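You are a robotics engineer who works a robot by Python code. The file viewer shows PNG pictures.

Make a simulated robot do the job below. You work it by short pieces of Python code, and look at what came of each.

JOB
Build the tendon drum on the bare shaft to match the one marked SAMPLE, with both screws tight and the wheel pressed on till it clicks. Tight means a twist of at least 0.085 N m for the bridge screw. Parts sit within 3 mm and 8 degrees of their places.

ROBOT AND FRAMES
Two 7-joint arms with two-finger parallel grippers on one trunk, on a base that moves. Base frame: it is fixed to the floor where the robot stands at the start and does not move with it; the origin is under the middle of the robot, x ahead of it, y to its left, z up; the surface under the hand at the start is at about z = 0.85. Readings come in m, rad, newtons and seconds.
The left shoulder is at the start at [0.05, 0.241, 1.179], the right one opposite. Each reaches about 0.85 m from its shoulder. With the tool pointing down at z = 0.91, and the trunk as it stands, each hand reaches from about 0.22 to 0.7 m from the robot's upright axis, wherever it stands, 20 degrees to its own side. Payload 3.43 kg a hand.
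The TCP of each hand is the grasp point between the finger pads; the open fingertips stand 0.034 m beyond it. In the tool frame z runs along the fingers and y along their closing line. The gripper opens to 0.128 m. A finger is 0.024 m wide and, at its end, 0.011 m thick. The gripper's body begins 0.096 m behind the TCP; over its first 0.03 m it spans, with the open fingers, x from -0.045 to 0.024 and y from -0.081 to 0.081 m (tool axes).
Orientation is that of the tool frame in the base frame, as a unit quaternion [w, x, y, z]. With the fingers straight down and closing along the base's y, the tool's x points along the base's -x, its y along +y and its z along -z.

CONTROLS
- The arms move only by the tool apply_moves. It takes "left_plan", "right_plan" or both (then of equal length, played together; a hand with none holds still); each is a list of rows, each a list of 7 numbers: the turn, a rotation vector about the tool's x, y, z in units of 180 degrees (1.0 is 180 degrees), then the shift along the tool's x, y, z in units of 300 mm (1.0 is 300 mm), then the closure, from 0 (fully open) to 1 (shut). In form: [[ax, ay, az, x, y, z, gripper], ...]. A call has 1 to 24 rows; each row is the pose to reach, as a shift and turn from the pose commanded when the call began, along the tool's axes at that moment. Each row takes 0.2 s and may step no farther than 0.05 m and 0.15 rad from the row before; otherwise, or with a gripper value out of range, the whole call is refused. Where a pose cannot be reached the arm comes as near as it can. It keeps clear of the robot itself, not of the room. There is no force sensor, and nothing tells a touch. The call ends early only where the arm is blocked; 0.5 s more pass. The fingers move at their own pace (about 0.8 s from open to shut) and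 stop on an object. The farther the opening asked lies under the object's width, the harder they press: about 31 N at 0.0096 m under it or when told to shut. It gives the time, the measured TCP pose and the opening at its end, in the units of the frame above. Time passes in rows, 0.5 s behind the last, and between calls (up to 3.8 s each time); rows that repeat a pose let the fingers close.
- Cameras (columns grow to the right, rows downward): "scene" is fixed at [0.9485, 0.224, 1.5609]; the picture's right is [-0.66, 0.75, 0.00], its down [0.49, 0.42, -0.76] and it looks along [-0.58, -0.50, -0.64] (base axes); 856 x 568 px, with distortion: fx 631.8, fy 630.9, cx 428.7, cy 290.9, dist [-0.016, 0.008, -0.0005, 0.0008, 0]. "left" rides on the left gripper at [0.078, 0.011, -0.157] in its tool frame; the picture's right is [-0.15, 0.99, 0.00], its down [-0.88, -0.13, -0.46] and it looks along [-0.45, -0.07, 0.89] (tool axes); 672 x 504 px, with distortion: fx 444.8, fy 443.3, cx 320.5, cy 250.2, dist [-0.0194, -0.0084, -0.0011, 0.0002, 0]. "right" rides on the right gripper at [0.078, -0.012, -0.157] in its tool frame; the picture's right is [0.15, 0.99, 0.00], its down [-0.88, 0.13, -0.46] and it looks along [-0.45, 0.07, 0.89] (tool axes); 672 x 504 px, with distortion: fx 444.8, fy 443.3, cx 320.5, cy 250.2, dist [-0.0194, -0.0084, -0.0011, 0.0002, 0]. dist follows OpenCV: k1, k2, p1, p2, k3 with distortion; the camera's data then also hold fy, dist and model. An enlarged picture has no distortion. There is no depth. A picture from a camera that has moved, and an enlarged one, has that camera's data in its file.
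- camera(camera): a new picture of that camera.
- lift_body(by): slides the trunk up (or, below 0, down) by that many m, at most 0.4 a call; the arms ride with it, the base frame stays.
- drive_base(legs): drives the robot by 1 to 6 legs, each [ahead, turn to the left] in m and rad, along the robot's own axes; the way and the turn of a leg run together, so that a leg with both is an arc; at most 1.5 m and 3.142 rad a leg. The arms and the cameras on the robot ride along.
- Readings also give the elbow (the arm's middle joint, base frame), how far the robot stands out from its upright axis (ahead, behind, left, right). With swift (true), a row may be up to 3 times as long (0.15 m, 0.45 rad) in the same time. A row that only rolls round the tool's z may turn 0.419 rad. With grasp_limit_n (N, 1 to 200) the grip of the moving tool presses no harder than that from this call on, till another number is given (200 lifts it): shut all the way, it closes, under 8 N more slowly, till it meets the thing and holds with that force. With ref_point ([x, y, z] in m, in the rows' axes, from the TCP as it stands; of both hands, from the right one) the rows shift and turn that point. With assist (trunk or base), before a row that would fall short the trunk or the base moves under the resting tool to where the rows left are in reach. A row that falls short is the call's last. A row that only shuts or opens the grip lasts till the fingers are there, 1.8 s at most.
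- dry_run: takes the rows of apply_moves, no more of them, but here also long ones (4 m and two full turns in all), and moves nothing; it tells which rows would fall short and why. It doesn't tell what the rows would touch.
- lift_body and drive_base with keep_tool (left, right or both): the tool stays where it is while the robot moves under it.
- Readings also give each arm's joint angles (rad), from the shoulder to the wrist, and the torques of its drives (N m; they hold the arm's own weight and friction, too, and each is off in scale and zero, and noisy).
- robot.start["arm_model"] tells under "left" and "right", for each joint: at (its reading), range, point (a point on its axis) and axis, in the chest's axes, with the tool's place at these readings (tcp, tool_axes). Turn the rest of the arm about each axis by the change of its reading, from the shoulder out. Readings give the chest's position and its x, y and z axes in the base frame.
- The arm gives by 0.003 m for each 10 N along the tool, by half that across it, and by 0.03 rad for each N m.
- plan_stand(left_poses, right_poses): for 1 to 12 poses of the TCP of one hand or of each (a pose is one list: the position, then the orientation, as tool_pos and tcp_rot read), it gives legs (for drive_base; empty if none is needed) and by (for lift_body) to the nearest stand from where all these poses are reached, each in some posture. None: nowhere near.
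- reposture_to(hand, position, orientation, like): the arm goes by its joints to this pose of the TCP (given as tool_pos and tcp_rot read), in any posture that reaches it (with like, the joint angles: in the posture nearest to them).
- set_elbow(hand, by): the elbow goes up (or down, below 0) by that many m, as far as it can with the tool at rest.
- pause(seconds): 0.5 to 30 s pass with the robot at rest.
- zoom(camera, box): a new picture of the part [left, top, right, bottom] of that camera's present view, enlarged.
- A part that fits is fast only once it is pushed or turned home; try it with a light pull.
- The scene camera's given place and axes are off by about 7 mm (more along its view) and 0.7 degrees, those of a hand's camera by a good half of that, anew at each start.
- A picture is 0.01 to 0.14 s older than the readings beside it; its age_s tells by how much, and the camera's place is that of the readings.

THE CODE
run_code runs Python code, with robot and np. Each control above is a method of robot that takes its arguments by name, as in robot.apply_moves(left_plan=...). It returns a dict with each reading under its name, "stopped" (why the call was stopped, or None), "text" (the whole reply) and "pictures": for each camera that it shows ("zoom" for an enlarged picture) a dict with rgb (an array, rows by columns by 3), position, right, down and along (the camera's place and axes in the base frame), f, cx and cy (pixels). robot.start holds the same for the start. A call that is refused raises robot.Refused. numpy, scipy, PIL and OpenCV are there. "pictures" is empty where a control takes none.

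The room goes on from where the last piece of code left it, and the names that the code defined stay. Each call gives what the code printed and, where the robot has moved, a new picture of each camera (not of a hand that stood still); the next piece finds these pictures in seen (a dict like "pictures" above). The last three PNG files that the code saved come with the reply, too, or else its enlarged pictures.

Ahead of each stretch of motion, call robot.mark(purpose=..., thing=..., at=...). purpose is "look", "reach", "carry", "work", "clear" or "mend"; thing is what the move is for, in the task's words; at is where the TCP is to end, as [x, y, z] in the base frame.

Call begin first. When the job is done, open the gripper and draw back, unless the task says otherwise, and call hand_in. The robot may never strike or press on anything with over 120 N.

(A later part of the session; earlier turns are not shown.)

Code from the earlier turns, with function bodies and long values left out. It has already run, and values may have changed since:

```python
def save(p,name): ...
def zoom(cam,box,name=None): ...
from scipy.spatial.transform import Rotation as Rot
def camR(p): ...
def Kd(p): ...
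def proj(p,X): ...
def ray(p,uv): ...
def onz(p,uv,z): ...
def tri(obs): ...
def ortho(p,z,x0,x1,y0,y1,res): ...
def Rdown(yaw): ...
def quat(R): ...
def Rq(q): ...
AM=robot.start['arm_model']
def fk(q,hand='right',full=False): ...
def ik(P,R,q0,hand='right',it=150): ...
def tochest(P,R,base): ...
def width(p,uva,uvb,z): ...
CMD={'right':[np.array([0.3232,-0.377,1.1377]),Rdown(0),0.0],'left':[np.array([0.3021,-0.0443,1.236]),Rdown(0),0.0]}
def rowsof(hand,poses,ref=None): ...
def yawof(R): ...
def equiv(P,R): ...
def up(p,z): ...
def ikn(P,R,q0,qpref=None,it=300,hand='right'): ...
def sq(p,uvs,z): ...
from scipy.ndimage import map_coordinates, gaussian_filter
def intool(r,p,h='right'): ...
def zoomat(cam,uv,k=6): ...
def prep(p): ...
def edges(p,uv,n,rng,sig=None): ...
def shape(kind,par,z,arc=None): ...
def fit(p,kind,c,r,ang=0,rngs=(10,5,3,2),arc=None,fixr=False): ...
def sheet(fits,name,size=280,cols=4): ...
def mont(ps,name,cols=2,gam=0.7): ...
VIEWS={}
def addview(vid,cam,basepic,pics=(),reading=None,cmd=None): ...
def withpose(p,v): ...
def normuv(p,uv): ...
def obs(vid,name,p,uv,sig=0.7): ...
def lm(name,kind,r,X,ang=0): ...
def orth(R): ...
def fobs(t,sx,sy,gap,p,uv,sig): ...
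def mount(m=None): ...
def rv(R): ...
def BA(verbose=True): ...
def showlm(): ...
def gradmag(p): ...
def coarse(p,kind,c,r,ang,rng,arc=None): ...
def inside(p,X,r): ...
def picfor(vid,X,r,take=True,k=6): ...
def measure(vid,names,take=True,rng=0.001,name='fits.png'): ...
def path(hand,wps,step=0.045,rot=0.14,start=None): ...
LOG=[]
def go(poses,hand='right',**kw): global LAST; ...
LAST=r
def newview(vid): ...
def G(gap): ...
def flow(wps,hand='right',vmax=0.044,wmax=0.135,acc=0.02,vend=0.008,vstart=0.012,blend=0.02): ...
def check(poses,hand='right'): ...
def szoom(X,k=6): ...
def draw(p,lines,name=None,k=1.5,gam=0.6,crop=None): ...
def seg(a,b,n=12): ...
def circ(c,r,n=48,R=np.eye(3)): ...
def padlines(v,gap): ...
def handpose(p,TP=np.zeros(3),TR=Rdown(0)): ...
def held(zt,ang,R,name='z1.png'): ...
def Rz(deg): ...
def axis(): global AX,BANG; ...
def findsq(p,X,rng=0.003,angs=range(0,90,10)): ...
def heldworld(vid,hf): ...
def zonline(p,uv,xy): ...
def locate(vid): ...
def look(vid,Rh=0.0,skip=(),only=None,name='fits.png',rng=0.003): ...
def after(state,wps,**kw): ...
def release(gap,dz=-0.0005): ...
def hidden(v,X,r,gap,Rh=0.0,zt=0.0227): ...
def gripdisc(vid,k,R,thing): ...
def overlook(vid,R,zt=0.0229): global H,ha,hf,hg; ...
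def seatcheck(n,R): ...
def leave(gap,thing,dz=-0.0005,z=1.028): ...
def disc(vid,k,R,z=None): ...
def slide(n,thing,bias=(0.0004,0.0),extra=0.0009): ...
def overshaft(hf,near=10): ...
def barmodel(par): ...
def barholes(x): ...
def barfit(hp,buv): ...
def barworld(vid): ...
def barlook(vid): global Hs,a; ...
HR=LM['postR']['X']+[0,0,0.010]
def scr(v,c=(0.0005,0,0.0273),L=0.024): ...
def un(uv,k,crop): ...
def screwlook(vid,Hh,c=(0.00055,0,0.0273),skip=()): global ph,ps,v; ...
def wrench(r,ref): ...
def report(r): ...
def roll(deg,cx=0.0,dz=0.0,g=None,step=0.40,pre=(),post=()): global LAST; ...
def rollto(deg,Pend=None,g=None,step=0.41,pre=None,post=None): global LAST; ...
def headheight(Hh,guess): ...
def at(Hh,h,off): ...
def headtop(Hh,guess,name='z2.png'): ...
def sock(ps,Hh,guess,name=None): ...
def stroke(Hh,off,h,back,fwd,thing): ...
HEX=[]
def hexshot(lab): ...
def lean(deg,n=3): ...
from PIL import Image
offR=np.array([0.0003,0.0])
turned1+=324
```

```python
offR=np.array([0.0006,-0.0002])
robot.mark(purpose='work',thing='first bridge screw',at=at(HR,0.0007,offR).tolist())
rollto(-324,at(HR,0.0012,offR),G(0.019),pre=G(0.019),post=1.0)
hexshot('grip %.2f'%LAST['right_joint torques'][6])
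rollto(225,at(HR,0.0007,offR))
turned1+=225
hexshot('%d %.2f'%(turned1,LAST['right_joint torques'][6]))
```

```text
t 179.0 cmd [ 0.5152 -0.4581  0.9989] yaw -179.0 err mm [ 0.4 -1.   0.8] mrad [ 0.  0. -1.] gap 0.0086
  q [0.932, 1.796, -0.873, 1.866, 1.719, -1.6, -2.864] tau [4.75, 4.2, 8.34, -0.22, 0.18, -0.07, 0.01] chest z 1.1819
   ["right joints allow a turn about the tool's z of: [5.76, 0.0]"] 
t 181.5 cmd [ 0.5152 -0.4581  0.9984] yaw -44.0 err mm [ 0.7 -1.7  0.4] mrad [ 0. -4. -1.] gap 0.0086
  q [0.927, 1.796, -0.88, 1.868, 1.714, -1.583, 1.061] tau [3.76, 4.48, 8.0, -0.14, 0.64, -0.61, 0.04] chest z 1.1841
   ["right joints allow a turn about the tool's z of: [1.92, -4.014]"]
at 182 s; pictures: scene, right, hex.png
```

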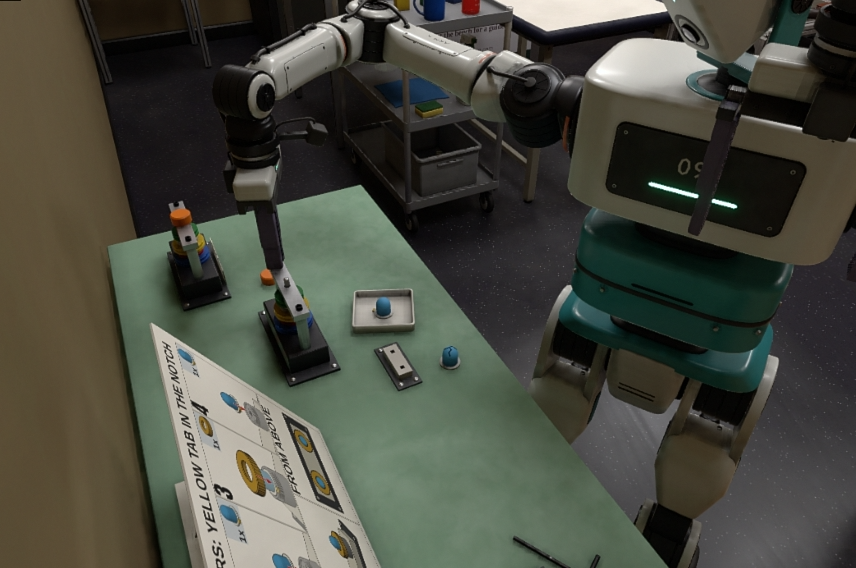

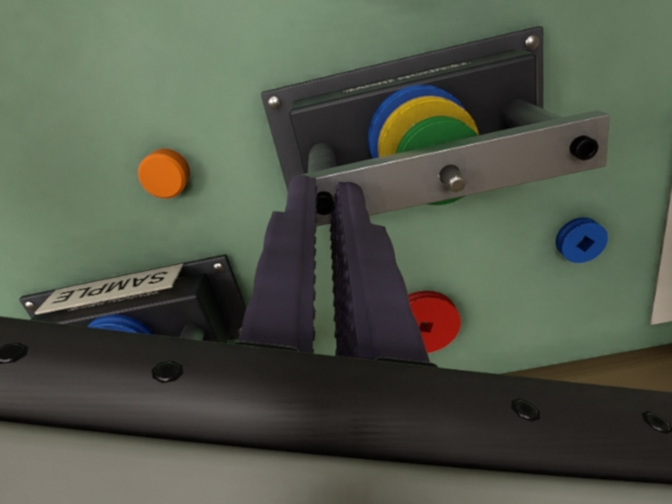

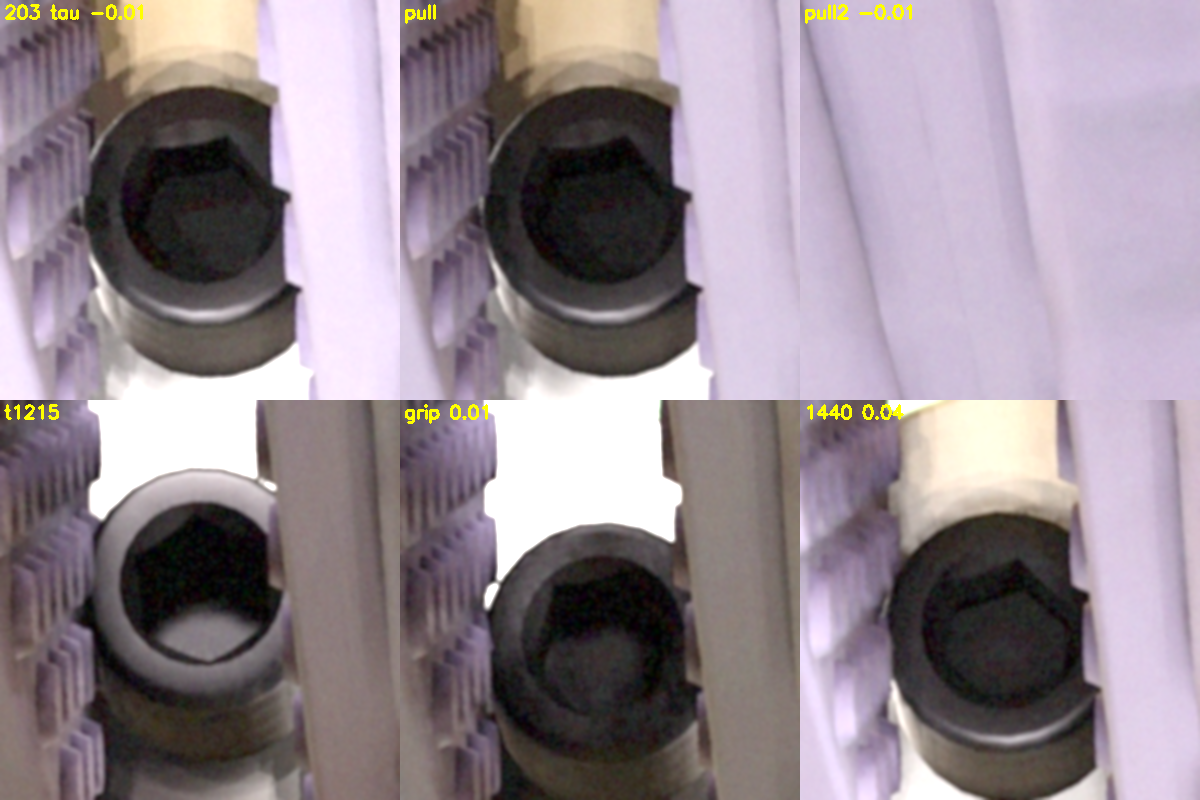

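```python
TW=[]
def tight(deg):
    global turned1
    r=rollto(deg);turned1+=deg
    TW.append((turned1,r['right_joint torques'][6],r['right_finger_gap']))
    hexshot('%d %.2f %.1f'%(turned1,TW[-1][1],TW[-1][2]*1000))
import io,contextlib
with contextlib.redirect_stdout(io.StringIO()):
    for d in (10,8,6,6,6,6): tight(d)
print(TW);report(LAST)
```

```text
[(1450, -0.01, 0.0086), (1458, 0.02, 0.0085), (1464, 0.06, 0.0085), (1470, 0.05, 0.0085), (1476, 0.02, 0.0086), (1482, 0.07, 0.0087)]
t 185.4 cmd [ 0.5152 -0.4581  0.9984] yaw -86.0 err mm [ 0.2 -1.2  1.1] mrad [0. 0. 4.] gap 0.0087
  q [0.888, 1.799, -0.85, 1.866, 1.723, -1.578, 1.789] tau [4.51, 5.87, 8.35, -1.12, 0.0, 0.08, 0.07] chest z 1.184
   ["right joints allow a turn about the tool's z of: [1.222, -4.712]"]
at 185 s; pictures: scene, right, hex.png
```

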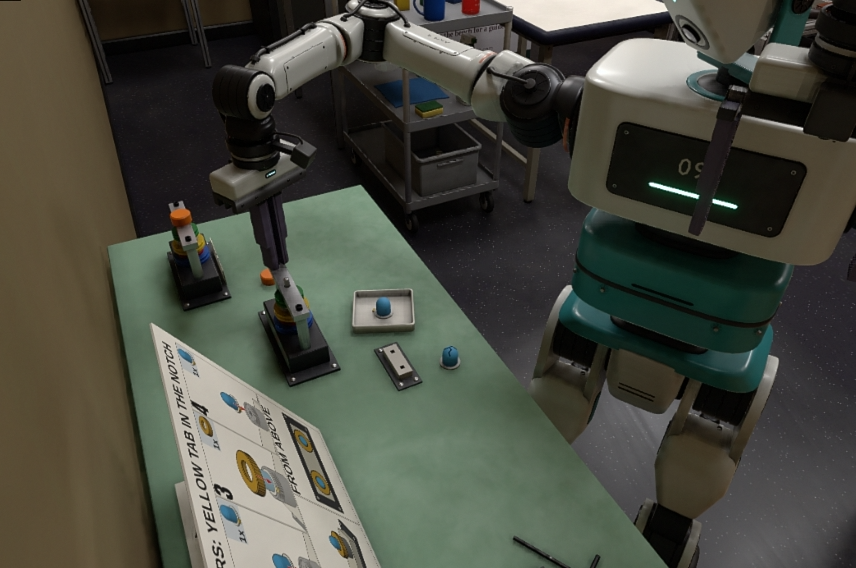

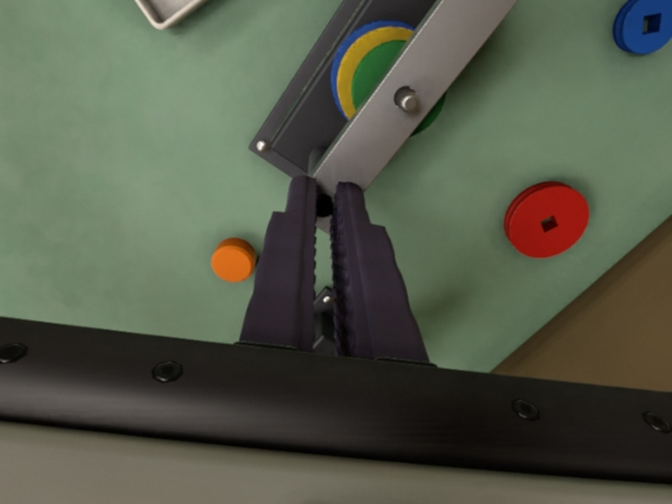

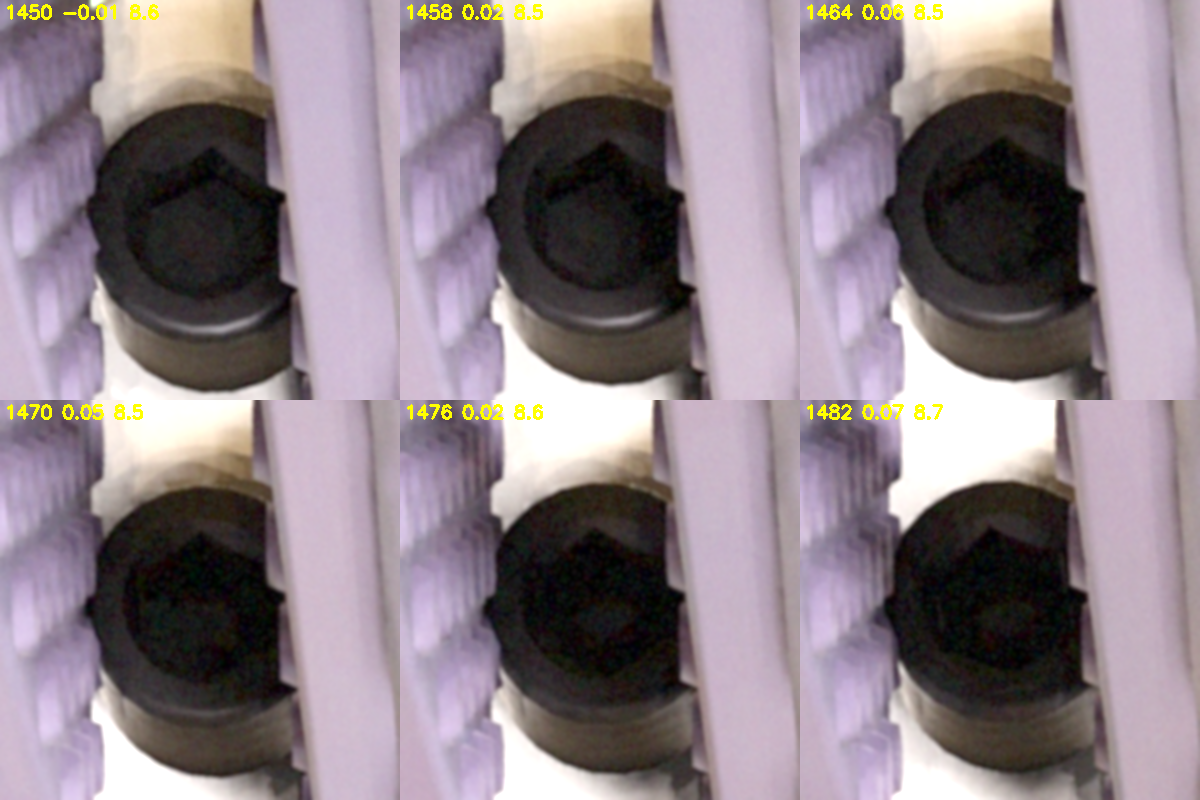

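```python
with contextlib.redirect_stdout(io.StringIO()):
    for d in (5,5,5,5,6,8): tight(d)
print(TW);report(LAST)
```

```text
[(1450, -0.01, 0.0086), (1458, 0.02, 0.0085), (1464, 0.06, 0.0085), (1470, 0.05, 0.0085), (1476, 0.02, 0.0086), (1482, 0.07, 0.0087), (1487, 0.09, 0.0087), (1492, 0.07, 0.0084), (1497, 0.06, 0.0084), (1502, 0.04, 0.0085), (1508, -0.02, 0.0084), (1516, -0.01, 0.0084)]
t 188.4 cmd [ 0.5152 -0.4581  0.9984] yaw -120.0 err mm [ 0.5 -1.5  0.8] mrad [2. 4. 2.] gap 0.0084
  q [0.857, 1.803, -0.826, 1.861, 1.731, -1.573, 2.381] tau [4.61, 5.42, 7.03, -1.09, -0.05, 0.1, -0.01] chest z 1.1838
   ["right joints allow a turn about the tool's z of: [0.524, -5.236]"]
at 188 s; pictures: scene, right, hex.png
```

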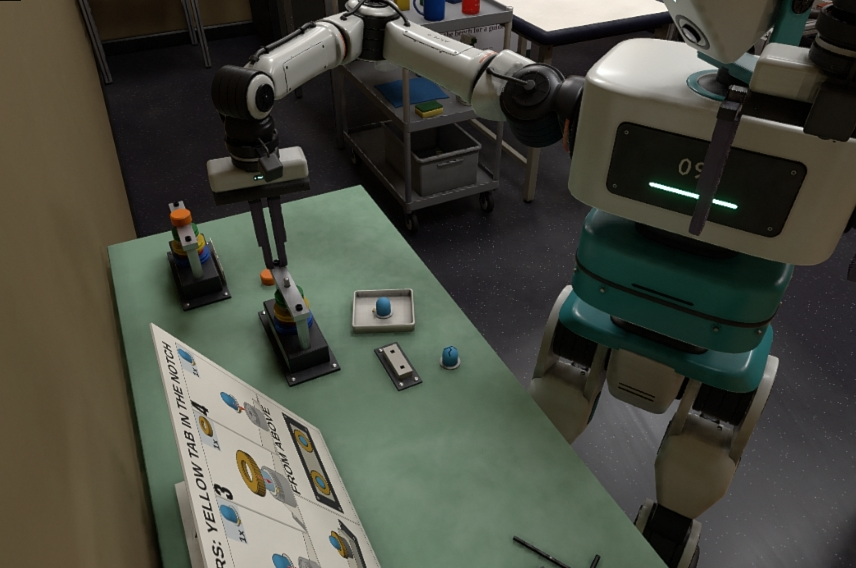

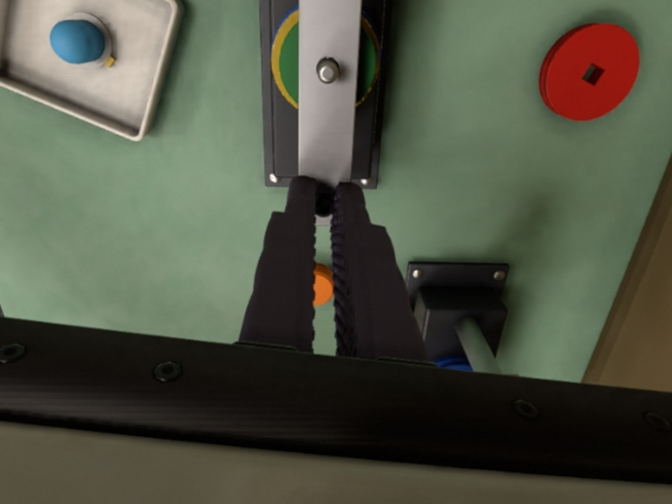

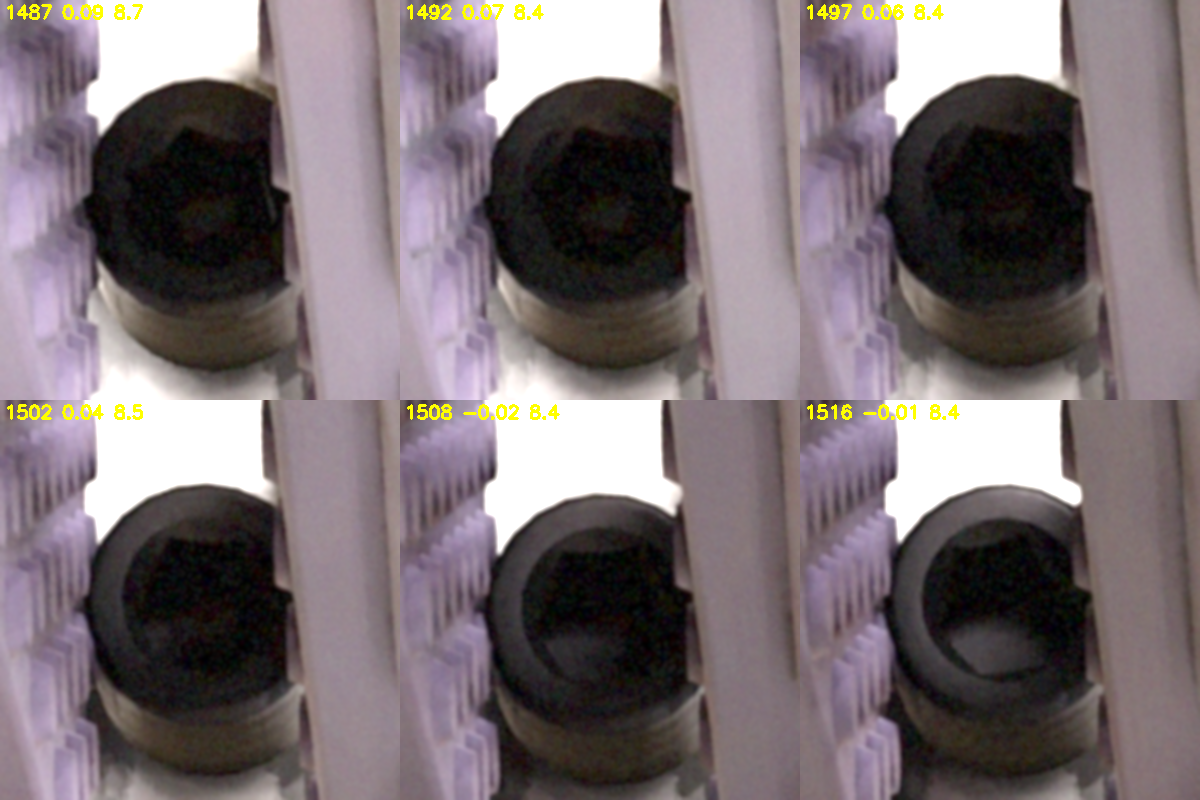

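```python
ts=[]
for i in range(4):
    r=robot.pause(seconds=0.5);ts.append(r['right_joint torques'][6])
print(ts,r['time'],r['right_joint angles'],r['right_finger_gap'])
LAST=r
for h,P,R,q in LOG:
    if 147<q['time']<150: print(q['time'],P,q['right_tool_pos'],q['right_joint torques'])
pl=robot.camera(camera='left')['pictures']['left'];Image.fromarray(pl['rgb']).save('a.png')
K0=np.array([0.575,0.09,0.853])
print(proj(pl,K0),proj(VIEWS['scene']['base'],K0))
zl=zoomat('left',proj(pl,K0)[0],3.5);draw(zl,[],'b.png',k=1.5)
zs=szoom(K0,5);draw(zs,[],'c.png',k=1.2)
```

```text
[-0.05, -0.04, -0.05, -0.02] 190.4 [0.857, 1.803, -0.827, 1.861, 1.731, -1.573, 2.379] 0.0085
147.5 [ 0.5597 -0.351   0.9981] [0.5611, -0.3517, 0.9977] [7.42, 3.73, 7.52, 0.91, 0.49, 0.13, 0.0]
148.2 [ 0.5597 -0.351   0.9981] [0.5612, -0.3516, 0.9977] [7.58, 3.32, 7.42, 1.16, 0.47, 0.04, -0.01]
148.7 [ 0.5597 -0.351   1.0051] [0.5614, -0.3517, 0.9978] [11.85, 4.98, 12.45, 0.99, 0.56, -0.43, -0.11]
149.9 [ 0.5597 -0.351   1.0101] [0.5595, -0.3501, 1.0104] [8.06, 3.85, 8.05, 0.02, 0.01, 0.04, -0.01]
[[272.1668 255.2918]] [[550.87   553.4079]]
at 190 s; pictures: scene, a.png, b.png, c.png
```

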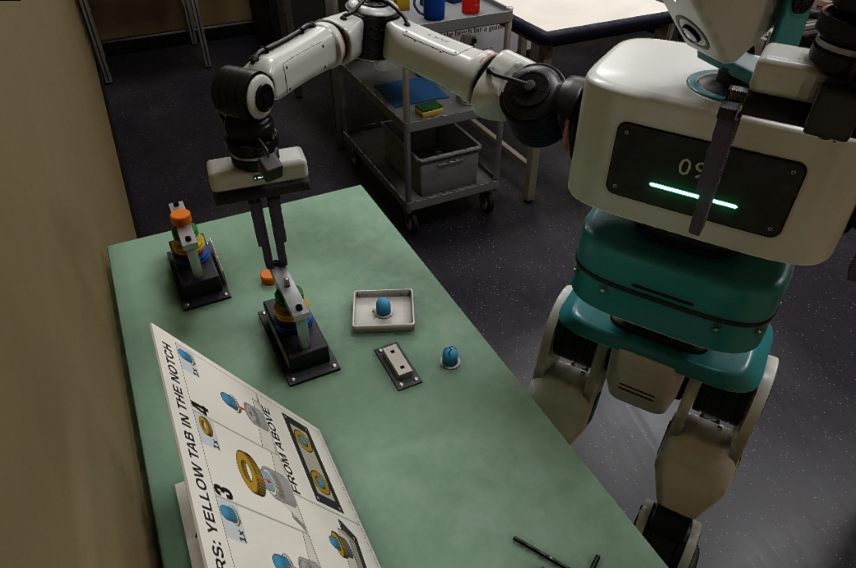

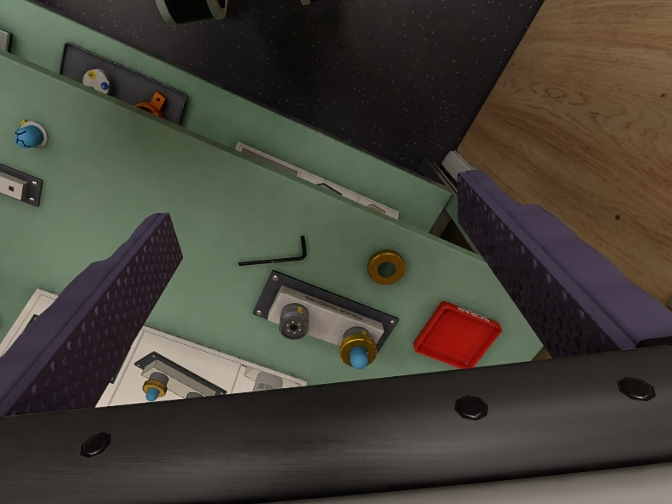

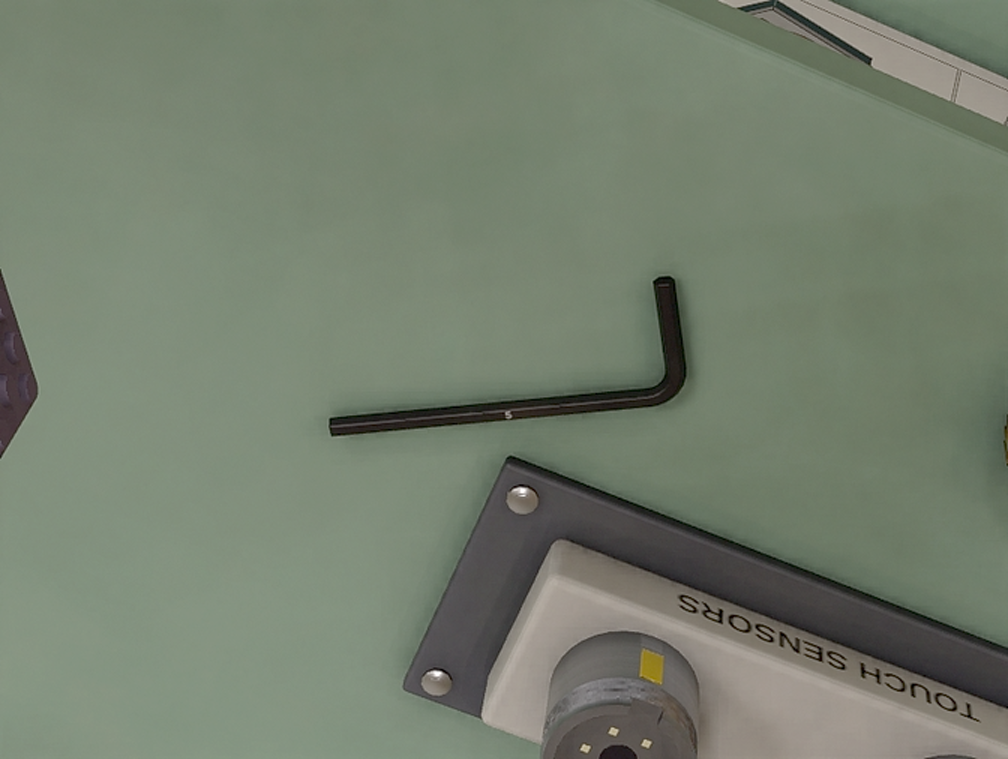

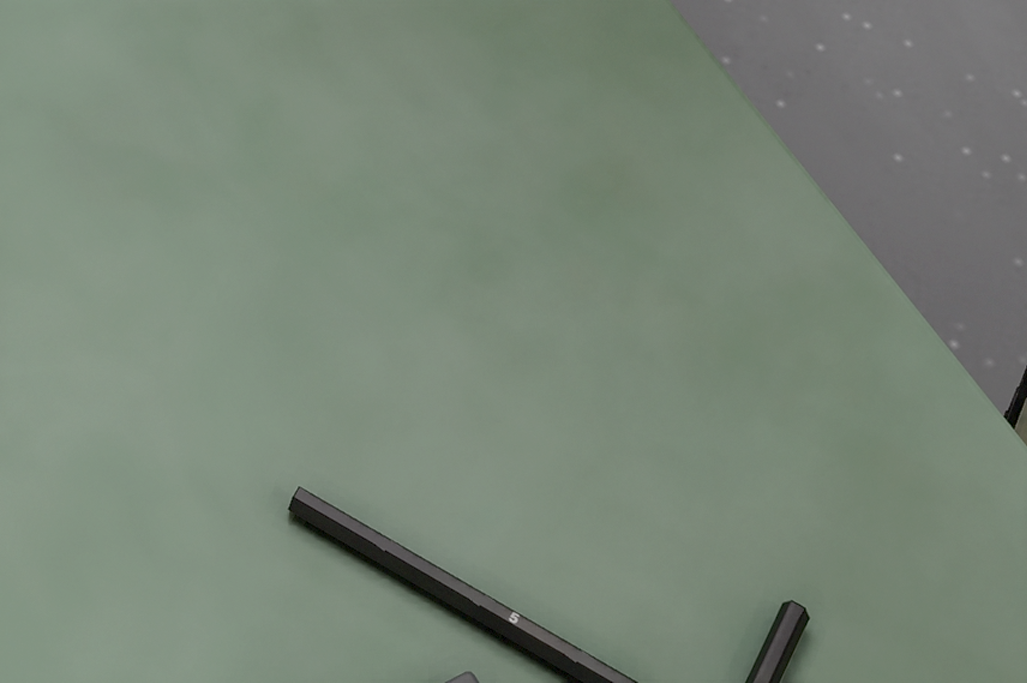

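```python
def jac(r):
    q=np.array(r['right_joint angles']);p,Rr,Ps,As=fk(q,'right',True);return np.r_[np.cross(As,p-Ps).T,As.T]
E={q['time']:q for h,P,R,q in LOG}
J=jac(E[148.7]);print(np.round(J,3))
print(wrench(E[148.7],E[148.2]),wrench(E[148.7],E[149.9]),wrench(E[148.2],E[149.9]))
print(np.array(E[148.7]['right_joint torques'])-E[148.2]['right_joint torques'], np.array(E[148.7]['right_joint angles'])-E[148.2]['right_joint angles'])
# hex angles from the saved pictures
def hexang(im):
    g=im[:,:,:3].astype(float).mean(2);g=gaussian_filter(g,1.5);best=[]
    for cy in range(170,240,2):
        for cx in range(190,216,2):
            for a in range(0,60,2):
                th=np.radians(a+np.array([-60,0,60,-120]))
                # edges between vertices, top three
                sc=0
                for k in (-1.5,-0.5,0.5):
                    m=np.radians(a+60*k);n=np.array([np.sin(m),-np.cos(m)]);t=np.array([np.cos(m),np.sin(m)])
                    s=np.linspace(-28,28,9)[:,None]*t
                    o=np.array([cx,cy])+n*68+s;i=np.array([cx,cy])+n*58+s
                    d=g[o[:,1].astype(int),o[:,0].astype(int)]-g[i[:,1].astype(int),i[:,0].astype(int)]
                    sc+=np.clip(d,-12,12).mean()
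                best.append((sc,a,cx,cy))
    return max(best)
for im in HEX[-20:]:
    print(hexang(im),end=' | ')
```

```text
[[ 0.184 -0.16   0.165 -0.091 -0.103  0.21   0.   ]
 [ 0.    -0.375 -0.004  0.223  0.204  0.107  0.   ]
 [ 0.327  0.103  0.298  0.005  0.    -0.002 -0.   ]
 [ 0.    -0.54   0.133 -0.22   0.864  0.452 -0.007]
 [-1.     0.    -0.987 -0.113  0.438 -0.892 -0.001]
 [ 0.    -0.842 -0.085  0.969  0.247 -0.002 -1.   ]]
[-1.49 -0.97 15.64  0.02  0.02  0.1 ] [-2.94  0.89 14.5  -0.03 -0.01  0.1 ] [-1.43  1.85 -1.14 -0.04 -0.03  0.  ]
[ 4.27  1.66  5.03 -0.17  0.09 -0.47 -0.1 ] [ 0.003 -0.005  0.002 -0.007  0.005 -0.01   0.005]
(np.float64(36.0), 54, 206, 216) | (np.float64(34.02439699367497), 22, 204, 208) | (np.float64(35.03951548279013), 18, 206, 202) | (np.float64(33.723100092982065), 16, 204, 208) | (np.float64(4.768839355105263), 16, 190, 224) | (np.float64(35.91358088850652), 56, 212, 176) | (np.float64(36.0), 26, 210, 220) | (np.float64(35.233204664453936), 54, 206, 170) | (np.float64(30.85794835962907), 58, 210, 222) | (np.float64(34.98209597675782), 58, 212, 218) | (np.float64(33.87139743416292), 50, 214, 212) | (np.float64(35.235385625645975), 56, 210, 204) | (np.float64(32.91468627958993), 54, 210, 202) | (np.float64(33.20895890920115), 46, 210, 202) | (np.float64(33.74392589139214), 48, 200, 200) | (np.float64(29.52077285281087), 40, 200, 198) | (np.float64(29.958577905966173), 40, 200, 200) | (np.float64(30.28613344752942), 6, 192, 184) | (np.float64(33.14109257102043), 28, 212, 194) | (np.float64(36.0), 44, 206, 180) |
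at 190 s; pictures: none, as the robot has not moved
```

```python
REF1=LAST
P,R,g=CMD['right']
robot.mark(purpose='work',thing='first bridge screw (pull check)',at=(P+[0,0,0.0095]).tolist())
go([(P+[0,0,0.004],R,g),(P+[0,0,0.0075],R,g),(P+[0,0,0.0095],R,g)])
print(wrench(LAST,REF1),np.array(LAST['right_tool_pos'])-REF1['right_tool_pos'])
hexshot('pull %.2f'%LAST['right_joint torques'][6])
ps=szoom(HR);sock(ps,HR,0.0062,'z1.png')
```

```text
t 191.5 cmd [ 0.5152 -0.4581  1.0079] yaw -120.0 err mm [2.  0.2 2.6] mrad [ 1. -2.  2.] gap 0.0001
  q [0.866, 1.803, -0.799, 1.857, 1.737, -1.602, 2.381] tau [5.04, 5.7, 8.4, -0.82, -0.07, 0.07, -0.01] chest z 1.1842
   ["right joints allow a turn about the tool's z of: [0.524, -5.411]"]
[ 0.89  0.26  3.48 -0.03 -0.   -0.01] [0.0015 0.0017 0.0113]
head top over bridge mm 4.6 side -0.4 score 0.001
at 191 s; pictures: scene, right, hex.png, z1.png
```

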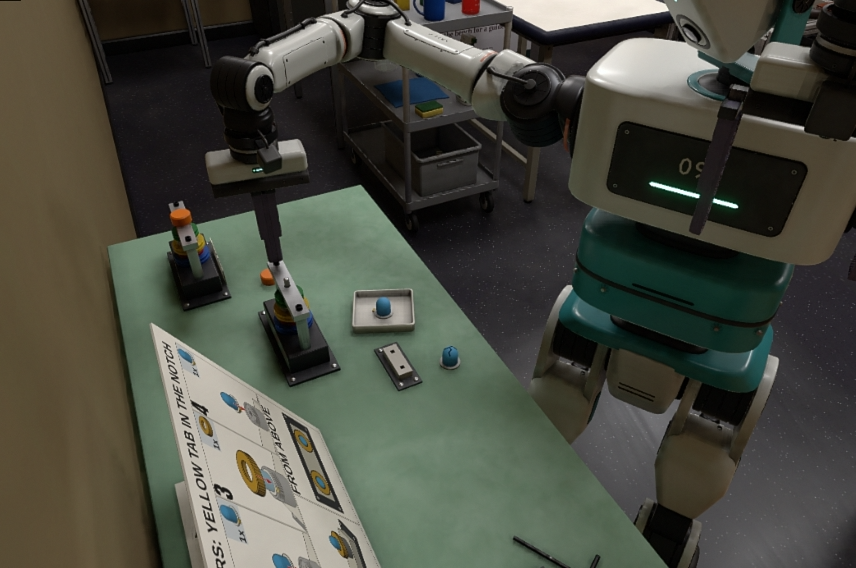

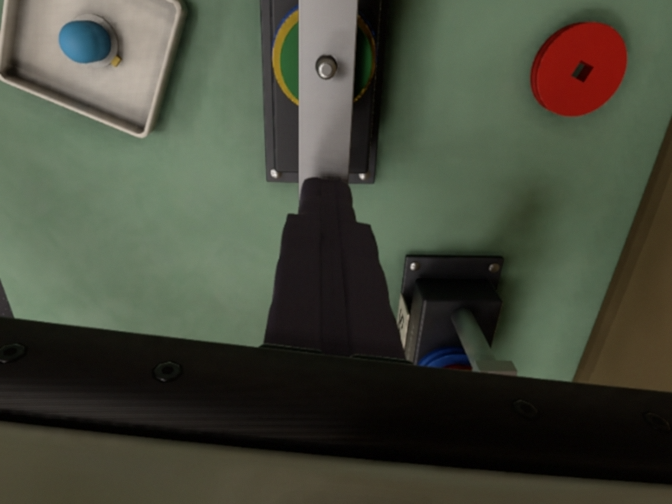

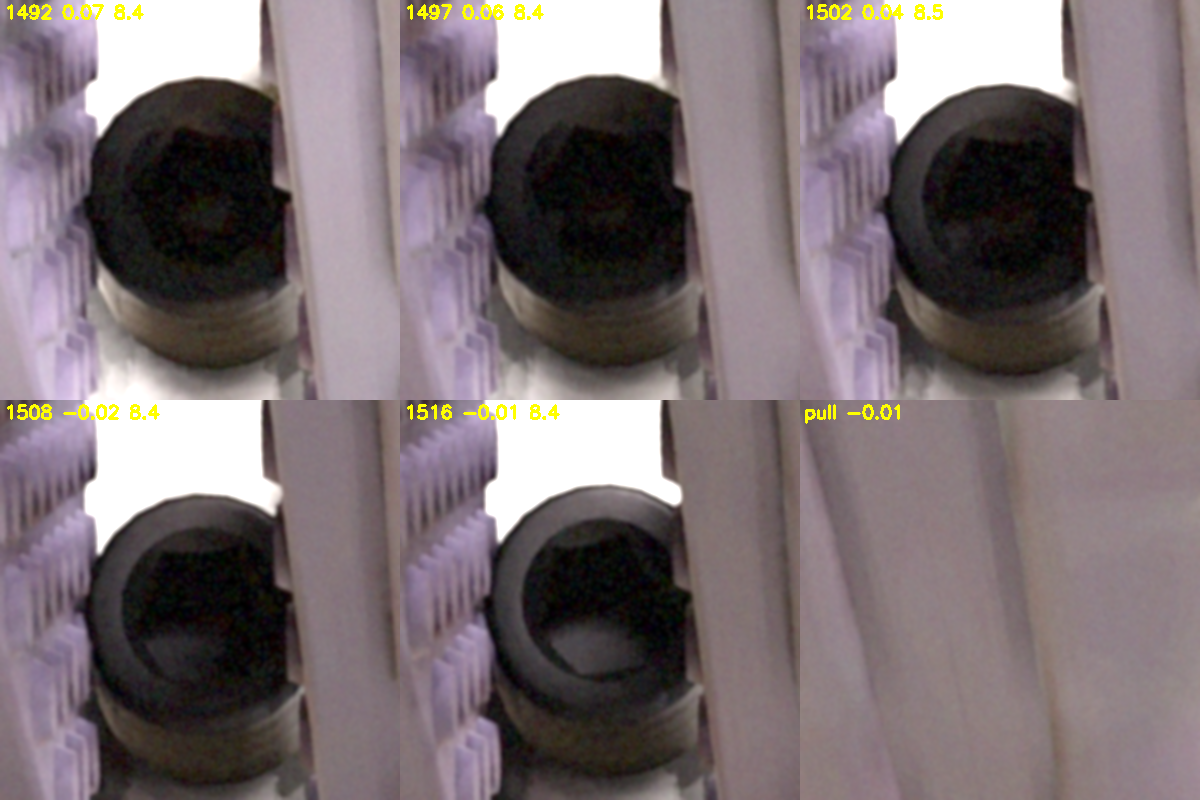

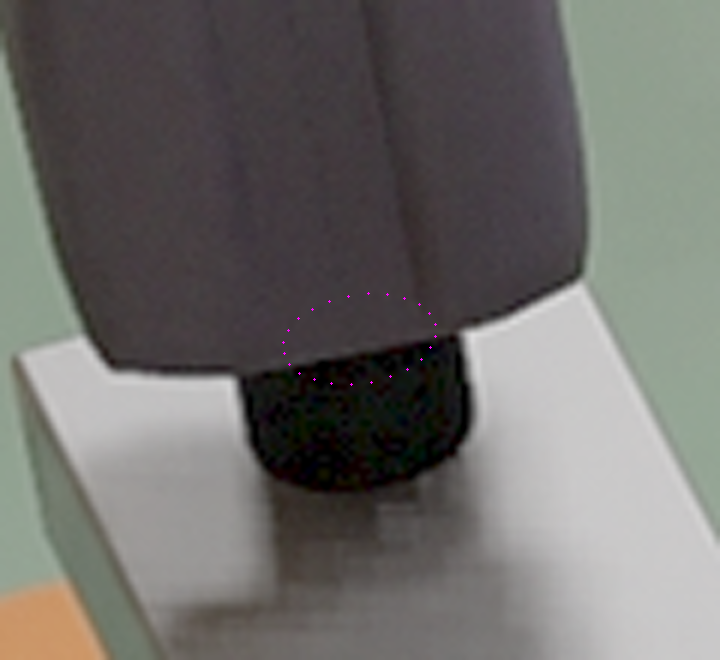

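```python
am=robot.start['arm_model']
for s in ('left','right'):
    print(s,[j['range'] for j in am[s]['joints']] if 'joints' in am[s] else am[s])
print(CMD.keys(),CMD.get('left'))
zl=zoomat('left',proj(pl,K0)[0],5);zs=szoom(K0,5)
a=ortho(zs,0.855,0.53,0.63,0.03,0.15,0.00015);b=ortho(zl,0.855,0.53,0.63,0.03,0.15,0.00015)
print(a.shape)
Image.fromarray((255*(np.vstack([a,b])/255.)**0.6).astype('u1')).save('a.png')
```

```text
left {'at': [2.21255, 0.05393, -1.30254, 1.4659, -0.93113, 1.87885, -1.53484], 'range': [[-1.15192, 2.96706], [-0.40143, 2.56563], [-2.56563, 2.56563], [0.03491, 2.51327], [-2.86234, 2.86234], [-2.00713, 2.00713], [-3.00197, 3.00197]], 'point': [[0.05, 0.1767, 0.0], [0.05, 0.2411, 0.0], [0.1244, 0.2462, 0.0556], [0.2956, 0.2386, 0.1902], [0.3086, 0.1503, 0.2308], [0.302, -0.0439, 0.2929], [0.302, -0.044, 0.2379]], 'axis': [[0.0, -1.0, 0.0], [-0.5986, 0.0, 0.8011], [-0.7999, -0.0538, -0.5977], [0.5886, -0.2647, -0.7639], [0.0328, 0.9519, -0.3047], [0.9994, -0.0342, 0.0005], [-0.0004, 0.0016, 1.0]], 'slides': [False, False, False, False, False, False, False], 'tcp': [0.3021, -0.0443, 0.0569], 'tool_axes': [[-1.0, -0.0017, -0.0004], [-0.0017, 1.0, -0.0016], [0.0004, -0.0016, -1.0]]}
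right {'at': [0.08517, 2.07031, 0.2878, 2.00643, 2.18253, -1.66801, 0.52081], 'range': [[-1.15192, 2.96706], [-0.40143, 2.56563], [-2.56563, 2.56563], [0.03491, 2.51327], [-2.86234, 2.86234], [-2.00713, 2.00713], [-3.00197, 3.00197]], 'point': [[0.05, -0.1768, 0.0], [0.05, -0.2412, 0.0], [0.0462, -0.3228, 0.0444], [0.056, -0.5106, 0.1545], [0.1461, -0.4779, 0.1754], [0.3224, -0.3772, 0.1953], [0.3225, -0.3772, 0.1403]], 'axis': [[0.0, -1.0, 0.0], [-0.9964, 0.0, -0.0852], [-0.0408, -0.8778, 0.4772], [-0.3546, 0.4593, 0.8145], [0.8641, 0.4937, 0.0978], [0.496, -0.8683, 0.0004], [0.0008, 0.0, -1.0]], 'slides': [False, False, False, False, False, False, False], 'tcp': [0.3226, -0.3772, -0.0407], 'tool_axes': [[-1.0, 0.0018, -0.0008], [0.0018, 1.0, 0.0], [0.0008, 0.0, -1.0]]}
dict_keys(['right', 'left']) [array([0.37  , 0.15  , 1.2355]), array([[-0.9855, -0.1697,  0.    ],
       [-0.1697,  0.9855,  0.    ],
       [ 0.    ,  0.    , -1.    ]]), 0.0]
(667, 800, 3)
at 191 s; pictures: a.png
```

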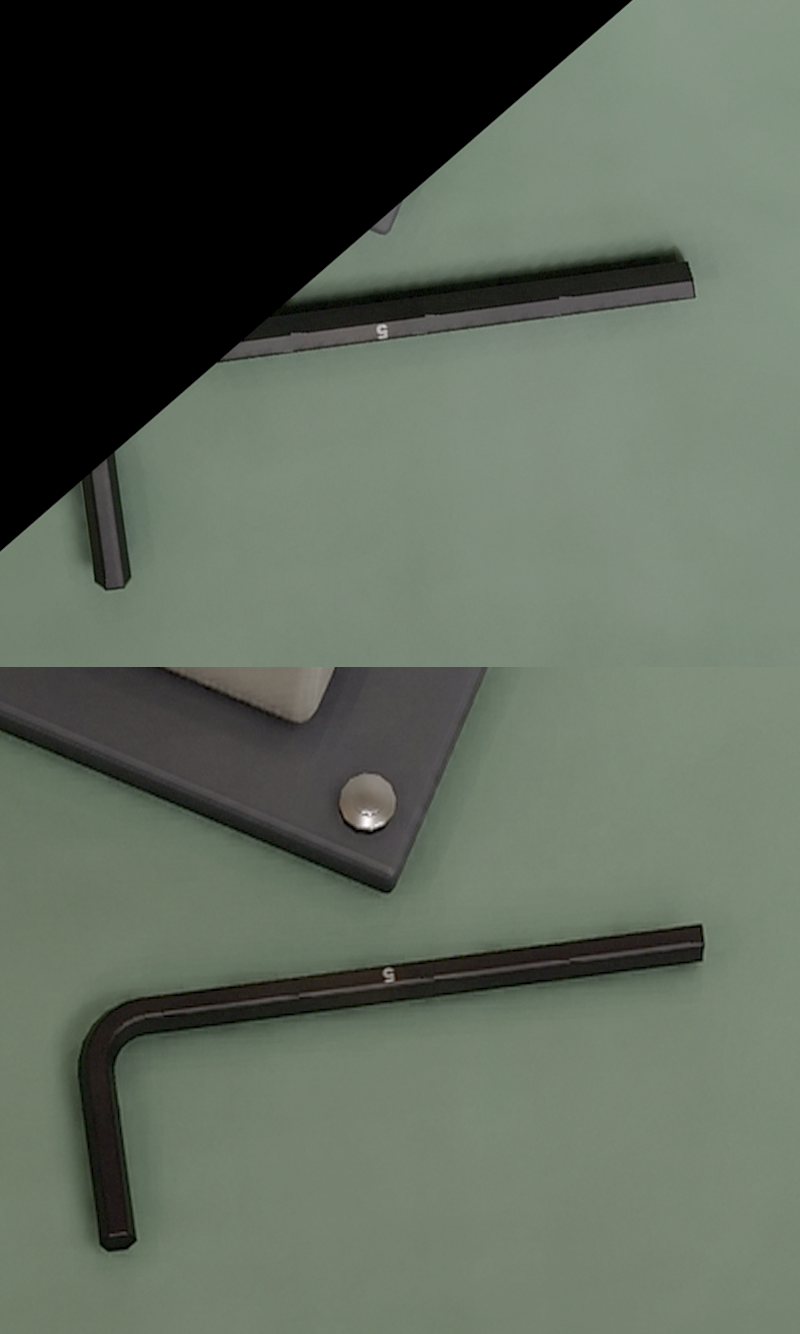

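```python
KA=np.array([0.58665,0.0459,0.8525]);ka=np.radians(97.7);ku=np.array([np.cos(ka),np.sin(ka),0]);kn=np.array([-np.sin(ka),np.cos(ka),0])
KG=KA+0.020*ku;print(KG,kn)
def Rhor(psi,s):
    # fingers level along psi; s=+1: bend (to the left) on tool +x
    z=np.array([np.cos(np.radians(psi)),np.sin(np.radians(psi)),0]);left=np.array([-z[1],z[0],0]);x=s*left
    return np.c_[x,np.cross(z,x),z]
ch=np.array(LAST['chest position']);CA=np.array(LAST['chest axes']).T
def ik(P,R,q0,hand='left',n=60):
    q=np.array(q0,float);Pc=CA.T@(P-ch);Rc=CA.T@R;rg=np.array(AM[hand]['range'])
    for _ in range(n):
        p,Rr,Ps,As=fk(q,hand,True);J=np.r_[np.cross(As,p-Ps).T,As.T*0.3]
        e=np.r_[Pc-p,0.3*rv(Rc@Rr.T)]
        dq=J.T@np.linalg.solve(J@J.T+1e-4*np.eye(6),e)
        q=np.clip(q+np.clip(dq,-0.2,0.2),rg[:,0]+0.02,rg[:,1]-0.02)
        if np.linalg.norm(e)<1e-4:break
    return q,np.linalg.norm(e),ch+CA@fk(q,hand,True)[2][3]
for s,yw in((1,-82.3),(-1,97.7)):
  for psi,TP in((-90,(0.44,-0.04,1.05)),(-70,(0.47,-0.05,1.05)),(-90,(0.46,-0.08,1.10)),(-110,(0.48,-0.08,1.08))):
    wp=[(KG+[0,0,0.10],Rdown(np.radians(yw)),0.8),(KG+[0,0,0.0318],Rdown(np.radians(yw)),0.8),(KG+[0,0,0.12],Rdown(np.radians(yw)),0.8),(np.array(TP),Rhor(psi,s),0.8)]
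    q=LAST['left_joint angles'];worst=0
    for P,R,g in flow(wp,'left',blend=0.0):
        q,e,el=ik(P,R,q);worst=max(worst,e)
    t=robot.dry_run(left_plan=rowsof('left',wp))['text']
    print(s,psi,TP,np.round(q,2),'err %.4f'%worst,np.round(el,2),'|',t[:300].replace('\n',' '))
print(proj(VIEWS['scene']['base'],[[0.5,-0.08,1.05],[0.52,-0.12,1.08],[0.5,-0.15,1.03]]))
print(robot.start['pictures'].keys())
Image.fromarray(robot.start['pictures']['left']['rgb']).save('a.png')
```

```text
[0.584  0.0657 0.8525] [-0.991 -0.134  0.   ]
1 -90 (0.44, -0.04, 1.05) [ 1.19  0.66 -1.61  1.99 -2.84 -0.43 -2.98] err 0.2597 [0.33 0.47 1.09] | left hand would fall short: row 1, 2, 3, 4 (row 1: joint 7 at its end (1 is at the shoulder); short by 0.078 m and 0.349 rad; another posture of the arm reaches the last pose; with assist the robot looks for a place from which the rows are in reach)
1 -70 (0.47, -0.05, 1.05) [ 1.02  0.64 -1.52  2.25 -2.84  0.22 -2.98] err 0.2935 [0.31 0.46 1.05] | left hand would fall short: row 1, 2, 3, 4 (row 1: joint 7 at its end (1 is at the shoulder); short by 0.078 m and 0.349 rad; another posture of the arm reaches the last pose; with assist the robot looks for a place from which the rows are in reach)
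1 -90 (0.46, -0.08, 1.1) [ 1.34  0.53 -1.61  1.98 -2.84 -0.3  -2.98] err 0.2114 [0.37 0.44 1.12] | left hand would fall short: row 1, 2, 3, 4 (row 1: joint 7 at its end (1 is at the shoulder); short by 0.078 m and 0.349 rad; another posture of the arm reaches the last pose; with assist the robot looks for a place from which the rows are in reach)
1 -110 (0.48, -0.08, 1.08) [ 1.42  0.3  -1.71  1.47 -2.84 -0.97 -2.98] err 0.6497 [0.4  0.38 1.14] | left hand would fall short: row 1, 2, 3, 4 (row 1: joint 7 at its end (1 is at the shoulder); short by 0.078 m and 0.349 rad; another posture of the arm reaches the last pose; with assist the robot looks for a place from which the rows are in reach)
-1 -90 (0.44, -0.04, 1.05) [ 1.35  0.65 -1.79  2.06 -2.82 -0.36 -0.68] err 0.0001 [0.34 0.47 1.12] | every row is in reach
-1 -70 (0.47, -0.05, 1.05) [ 0.9   0.63 -1.4   2.21 -2.84  0.16 -0.87] err 0.0001 [0.3  0.46 1.02] | every row is in reach
-1 -90 (0.46, -0.08, 1.1) [ 1.49  0.52 -1.76  2.01 -2.66 -0.29 -0.67] err 0.0001 [0.37 0.44 1.16] | every row is in reach
-1 -110 (0.48, -0.08, 1.08) [ 0.97  0.26 -1.09  1.55 -0.75  1.04 -2.86] err 0.0001 [0.36 0.36 1.02] | every row is in reach
[[483.0217 329.9282]
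 [445.9572 304.0209]
 [436.7957 315.9702]]
dict_keys(['scene', 'right', 'left'])
at 191 s; pictures: scene, a.png
```

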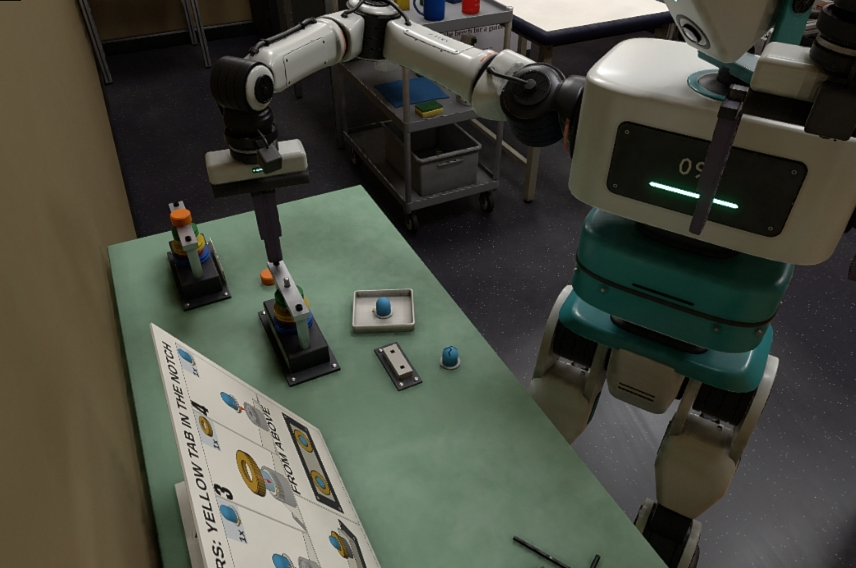

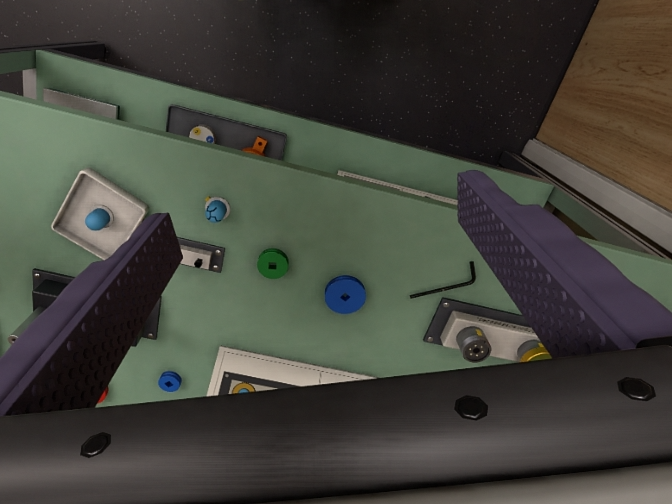

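```python
def Rx(deg): return Rot.from_euler('x',np.radians(deg)).as_matrix()
# key frame: origin at the corner of the two axes; ex toward the bend's outside, ez along the short arm
def keyframe(psi,tiltL):
    Rk=Rz(psi)@Rx(90-tiltL)@Rdown(np.pi)     # = the right tool's orientation
    RL=Rz(psi)@Rx(-tiltL)@Rdown(0)
    return Rk,RL
def hoposes(C,psi,tiltL):
    Rk,RL=keyframe(psi,tiltL)
    PL=C-0.072*Rk[:,0]-0.0318*RL[:,2]
    PR=C-0.008*Rk[:,0]+(0.015-0.0337)*Rk[:,2]
    return PL,RL,PR,Rk
np.set_printoptions(suppress=True,precision=4,linewidth=170)
Rk,RL=keyframe(0,45);print(Rk.T,RL.T)
Rp=Rdown(np.radians(97.7));print('short arm in left tool at pick',Rp.T@kn,'bend dir',Rp.T@ku,'| at handover',RL.T@Rk[:,2],RL.T@Rk[:,0])
for C,psi,tl in(((0.53,-0.09,1.02),0,45),((0.53,-0.09,1.02),0,55),((0.53,-0.12,1.02),0,55),((0.55,-0.10,1.02),10,55),((0.52,-0.12,1.03),-10,55)):
    PL,RL,PR,Rk=hoposes(np.array(C),psi,tl)
    wp=[(KG+[0,0,0.10],Rp,0.8),(KG+[0,0,0.0318],Rp,0.8),(KG+[0,0,0.10],Rp,0.8),(PL,RL,0.8)]
    q=LAST['left_joint angles'];worst=0
    for P,R,g in flow(wp,'left',blend=0.0):
        q,e,el=ik(P,R,q);worst=max(worst,e)
    print(C,psi,tl,'L',np.round(q,2),'err %.4f'%worst,np.round(el,2),robot.dry_run(left_plan=rowsof('left',wp))['text'][:200])
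    wr=[(np.r_[HR[:2],1.06],Rdown(np.radians(-100)),0.8),(np.array([0.51,-0.38,1.09]),Rdown(0),0.8),(np.array([0.51,-0.30,1.10]),Rdown(np.radians(100)),0.8),(PR-0.05*Rk[:,2],Rk,0.8),(PR,Rk,0.8)]
    q=LAST['right_joint angles'];worst=0
    for P,R,g in flow(wr,'right',blend=0.0):
        q,e,el=ik(P,R,q,'right');worst=max(worst,e)
    print('      R',np.round(q,2),'err %.4f'%worst,np.round(el,2),robot.dry_run(right_plan=rowsof('right',wr))['text'][:200])
ps0=robot.start['pictures']['left']
```

```text
[[ 1.     -0.     -0.    ]
 [-0.     -0.7071 -0.7071]
 [ 0.      0.7071 -0.7071]] [[-1.      0.      0.    ]
 [ 0.      0.7071 -0.7071]
 [ 0.     -0.7071 -0.7071]]
short arm in left tool at pick [-0.  1.  0.] bend dir [-1. -0.  0.] | at handover [ 0.  1. -0.] [-1.  0.  0.]
(0.53, -0.09, 1.02) 0 45 L [ 1.73  0.35 -1.65  1.97 -1.3   0.72 -1.77] err 0.0001 [0.4  0.39 1.23] every row is in reach
      R [ 1.56  1.39 -1.51  2.17  2.11 -1.   -2.33] err 0.0181 [ 0.33 -0.5   1.19] right hand would fall short: row 3, 4, 5 (row 3: joint 2, 7 at its end (1 is at the shoulder); short by 0.034 m and 1.763 rad; another posture of the arm reaches the last pose; with assist the robot l
(0.53, -0.09, 1.02) 0 55 L [ 1.63  0.45 -1.67  2.02 -1.28  0.55 -1.91] err 0.0001 [0.39 0.42 1.2 ] every row is in reach
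      R [ 1.57  1.28 -1.42  2.17  1.97 -1.17 -2.12] err 0.0181 [ 0.36 -0.49  1.19] right hand would fall short: row 3, 4, 5 (row 3: joint 2, 7 at its end (1 is at the shoulder); short by 0.034 m and 1.763 rad; another posture of the arm reaches the last pose; with assist the robot l
(0.53, -0.12, 1.02) 0 55 L [ 1.65  0.35 -1.68  1.97 -1.33  0.52 -1.82] err 0.0001 [0.4  0.39 1.21] every row is in reach
      R [ 1.59  1.37 -1.44  2.16  2.02 -1.2  -2.22] err 0.0181 [ 0.34 -0.5   1.19] right hand would fall short: row 3, 4, 5 (row 3: joint 2, 7 at its end (1 is at the shoulder); short by 0.034 m and 1.763 rad; another posture of the arm reaches the last pose; with assist the robot l
(0.55, -0.1, 1.02) 10 55 L [ 1.88  0.32 -1.91  2.04 -1.63  0.28 -1.31] err 0.0001 [0.39 0.38 1.27] every row is in reach
      R [ 1.54  1.21 -1.39  1.99  2.06 -1.29 -2.4 ] err 0.0181 [ 0.38 -0.48  1.18] right hand would fall short: row 3, 4, 5 (row 3: joint 2, 7 at its end (1 is at the shoulder); short by 0.034 m and 1.763 rad; another posture of the arm reaches the last pose; with assist the robot l
(0.52, -0.12, 1.03) -10 55 L [ 1.52  0.36 -1.51  1.88 -1.13  0.76 -2.17] err 0.0001 [0.4  0.4  1.17] every row is in reach
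      R [ 1.64  1.43 -1.44  2.29  1.94 -1.15 -1.96] err 0.0181 [ 0.32 -0.51  1.19] right hand would fall short: row 3, 4, 5 (row 3: joint 2, 7 at its end (1 is at the shoulder); short by 0.034 m and 1.763 rad; another posture of the arm reaches the last pose; with assist the robot l
at 191 s; pictures: scene
```

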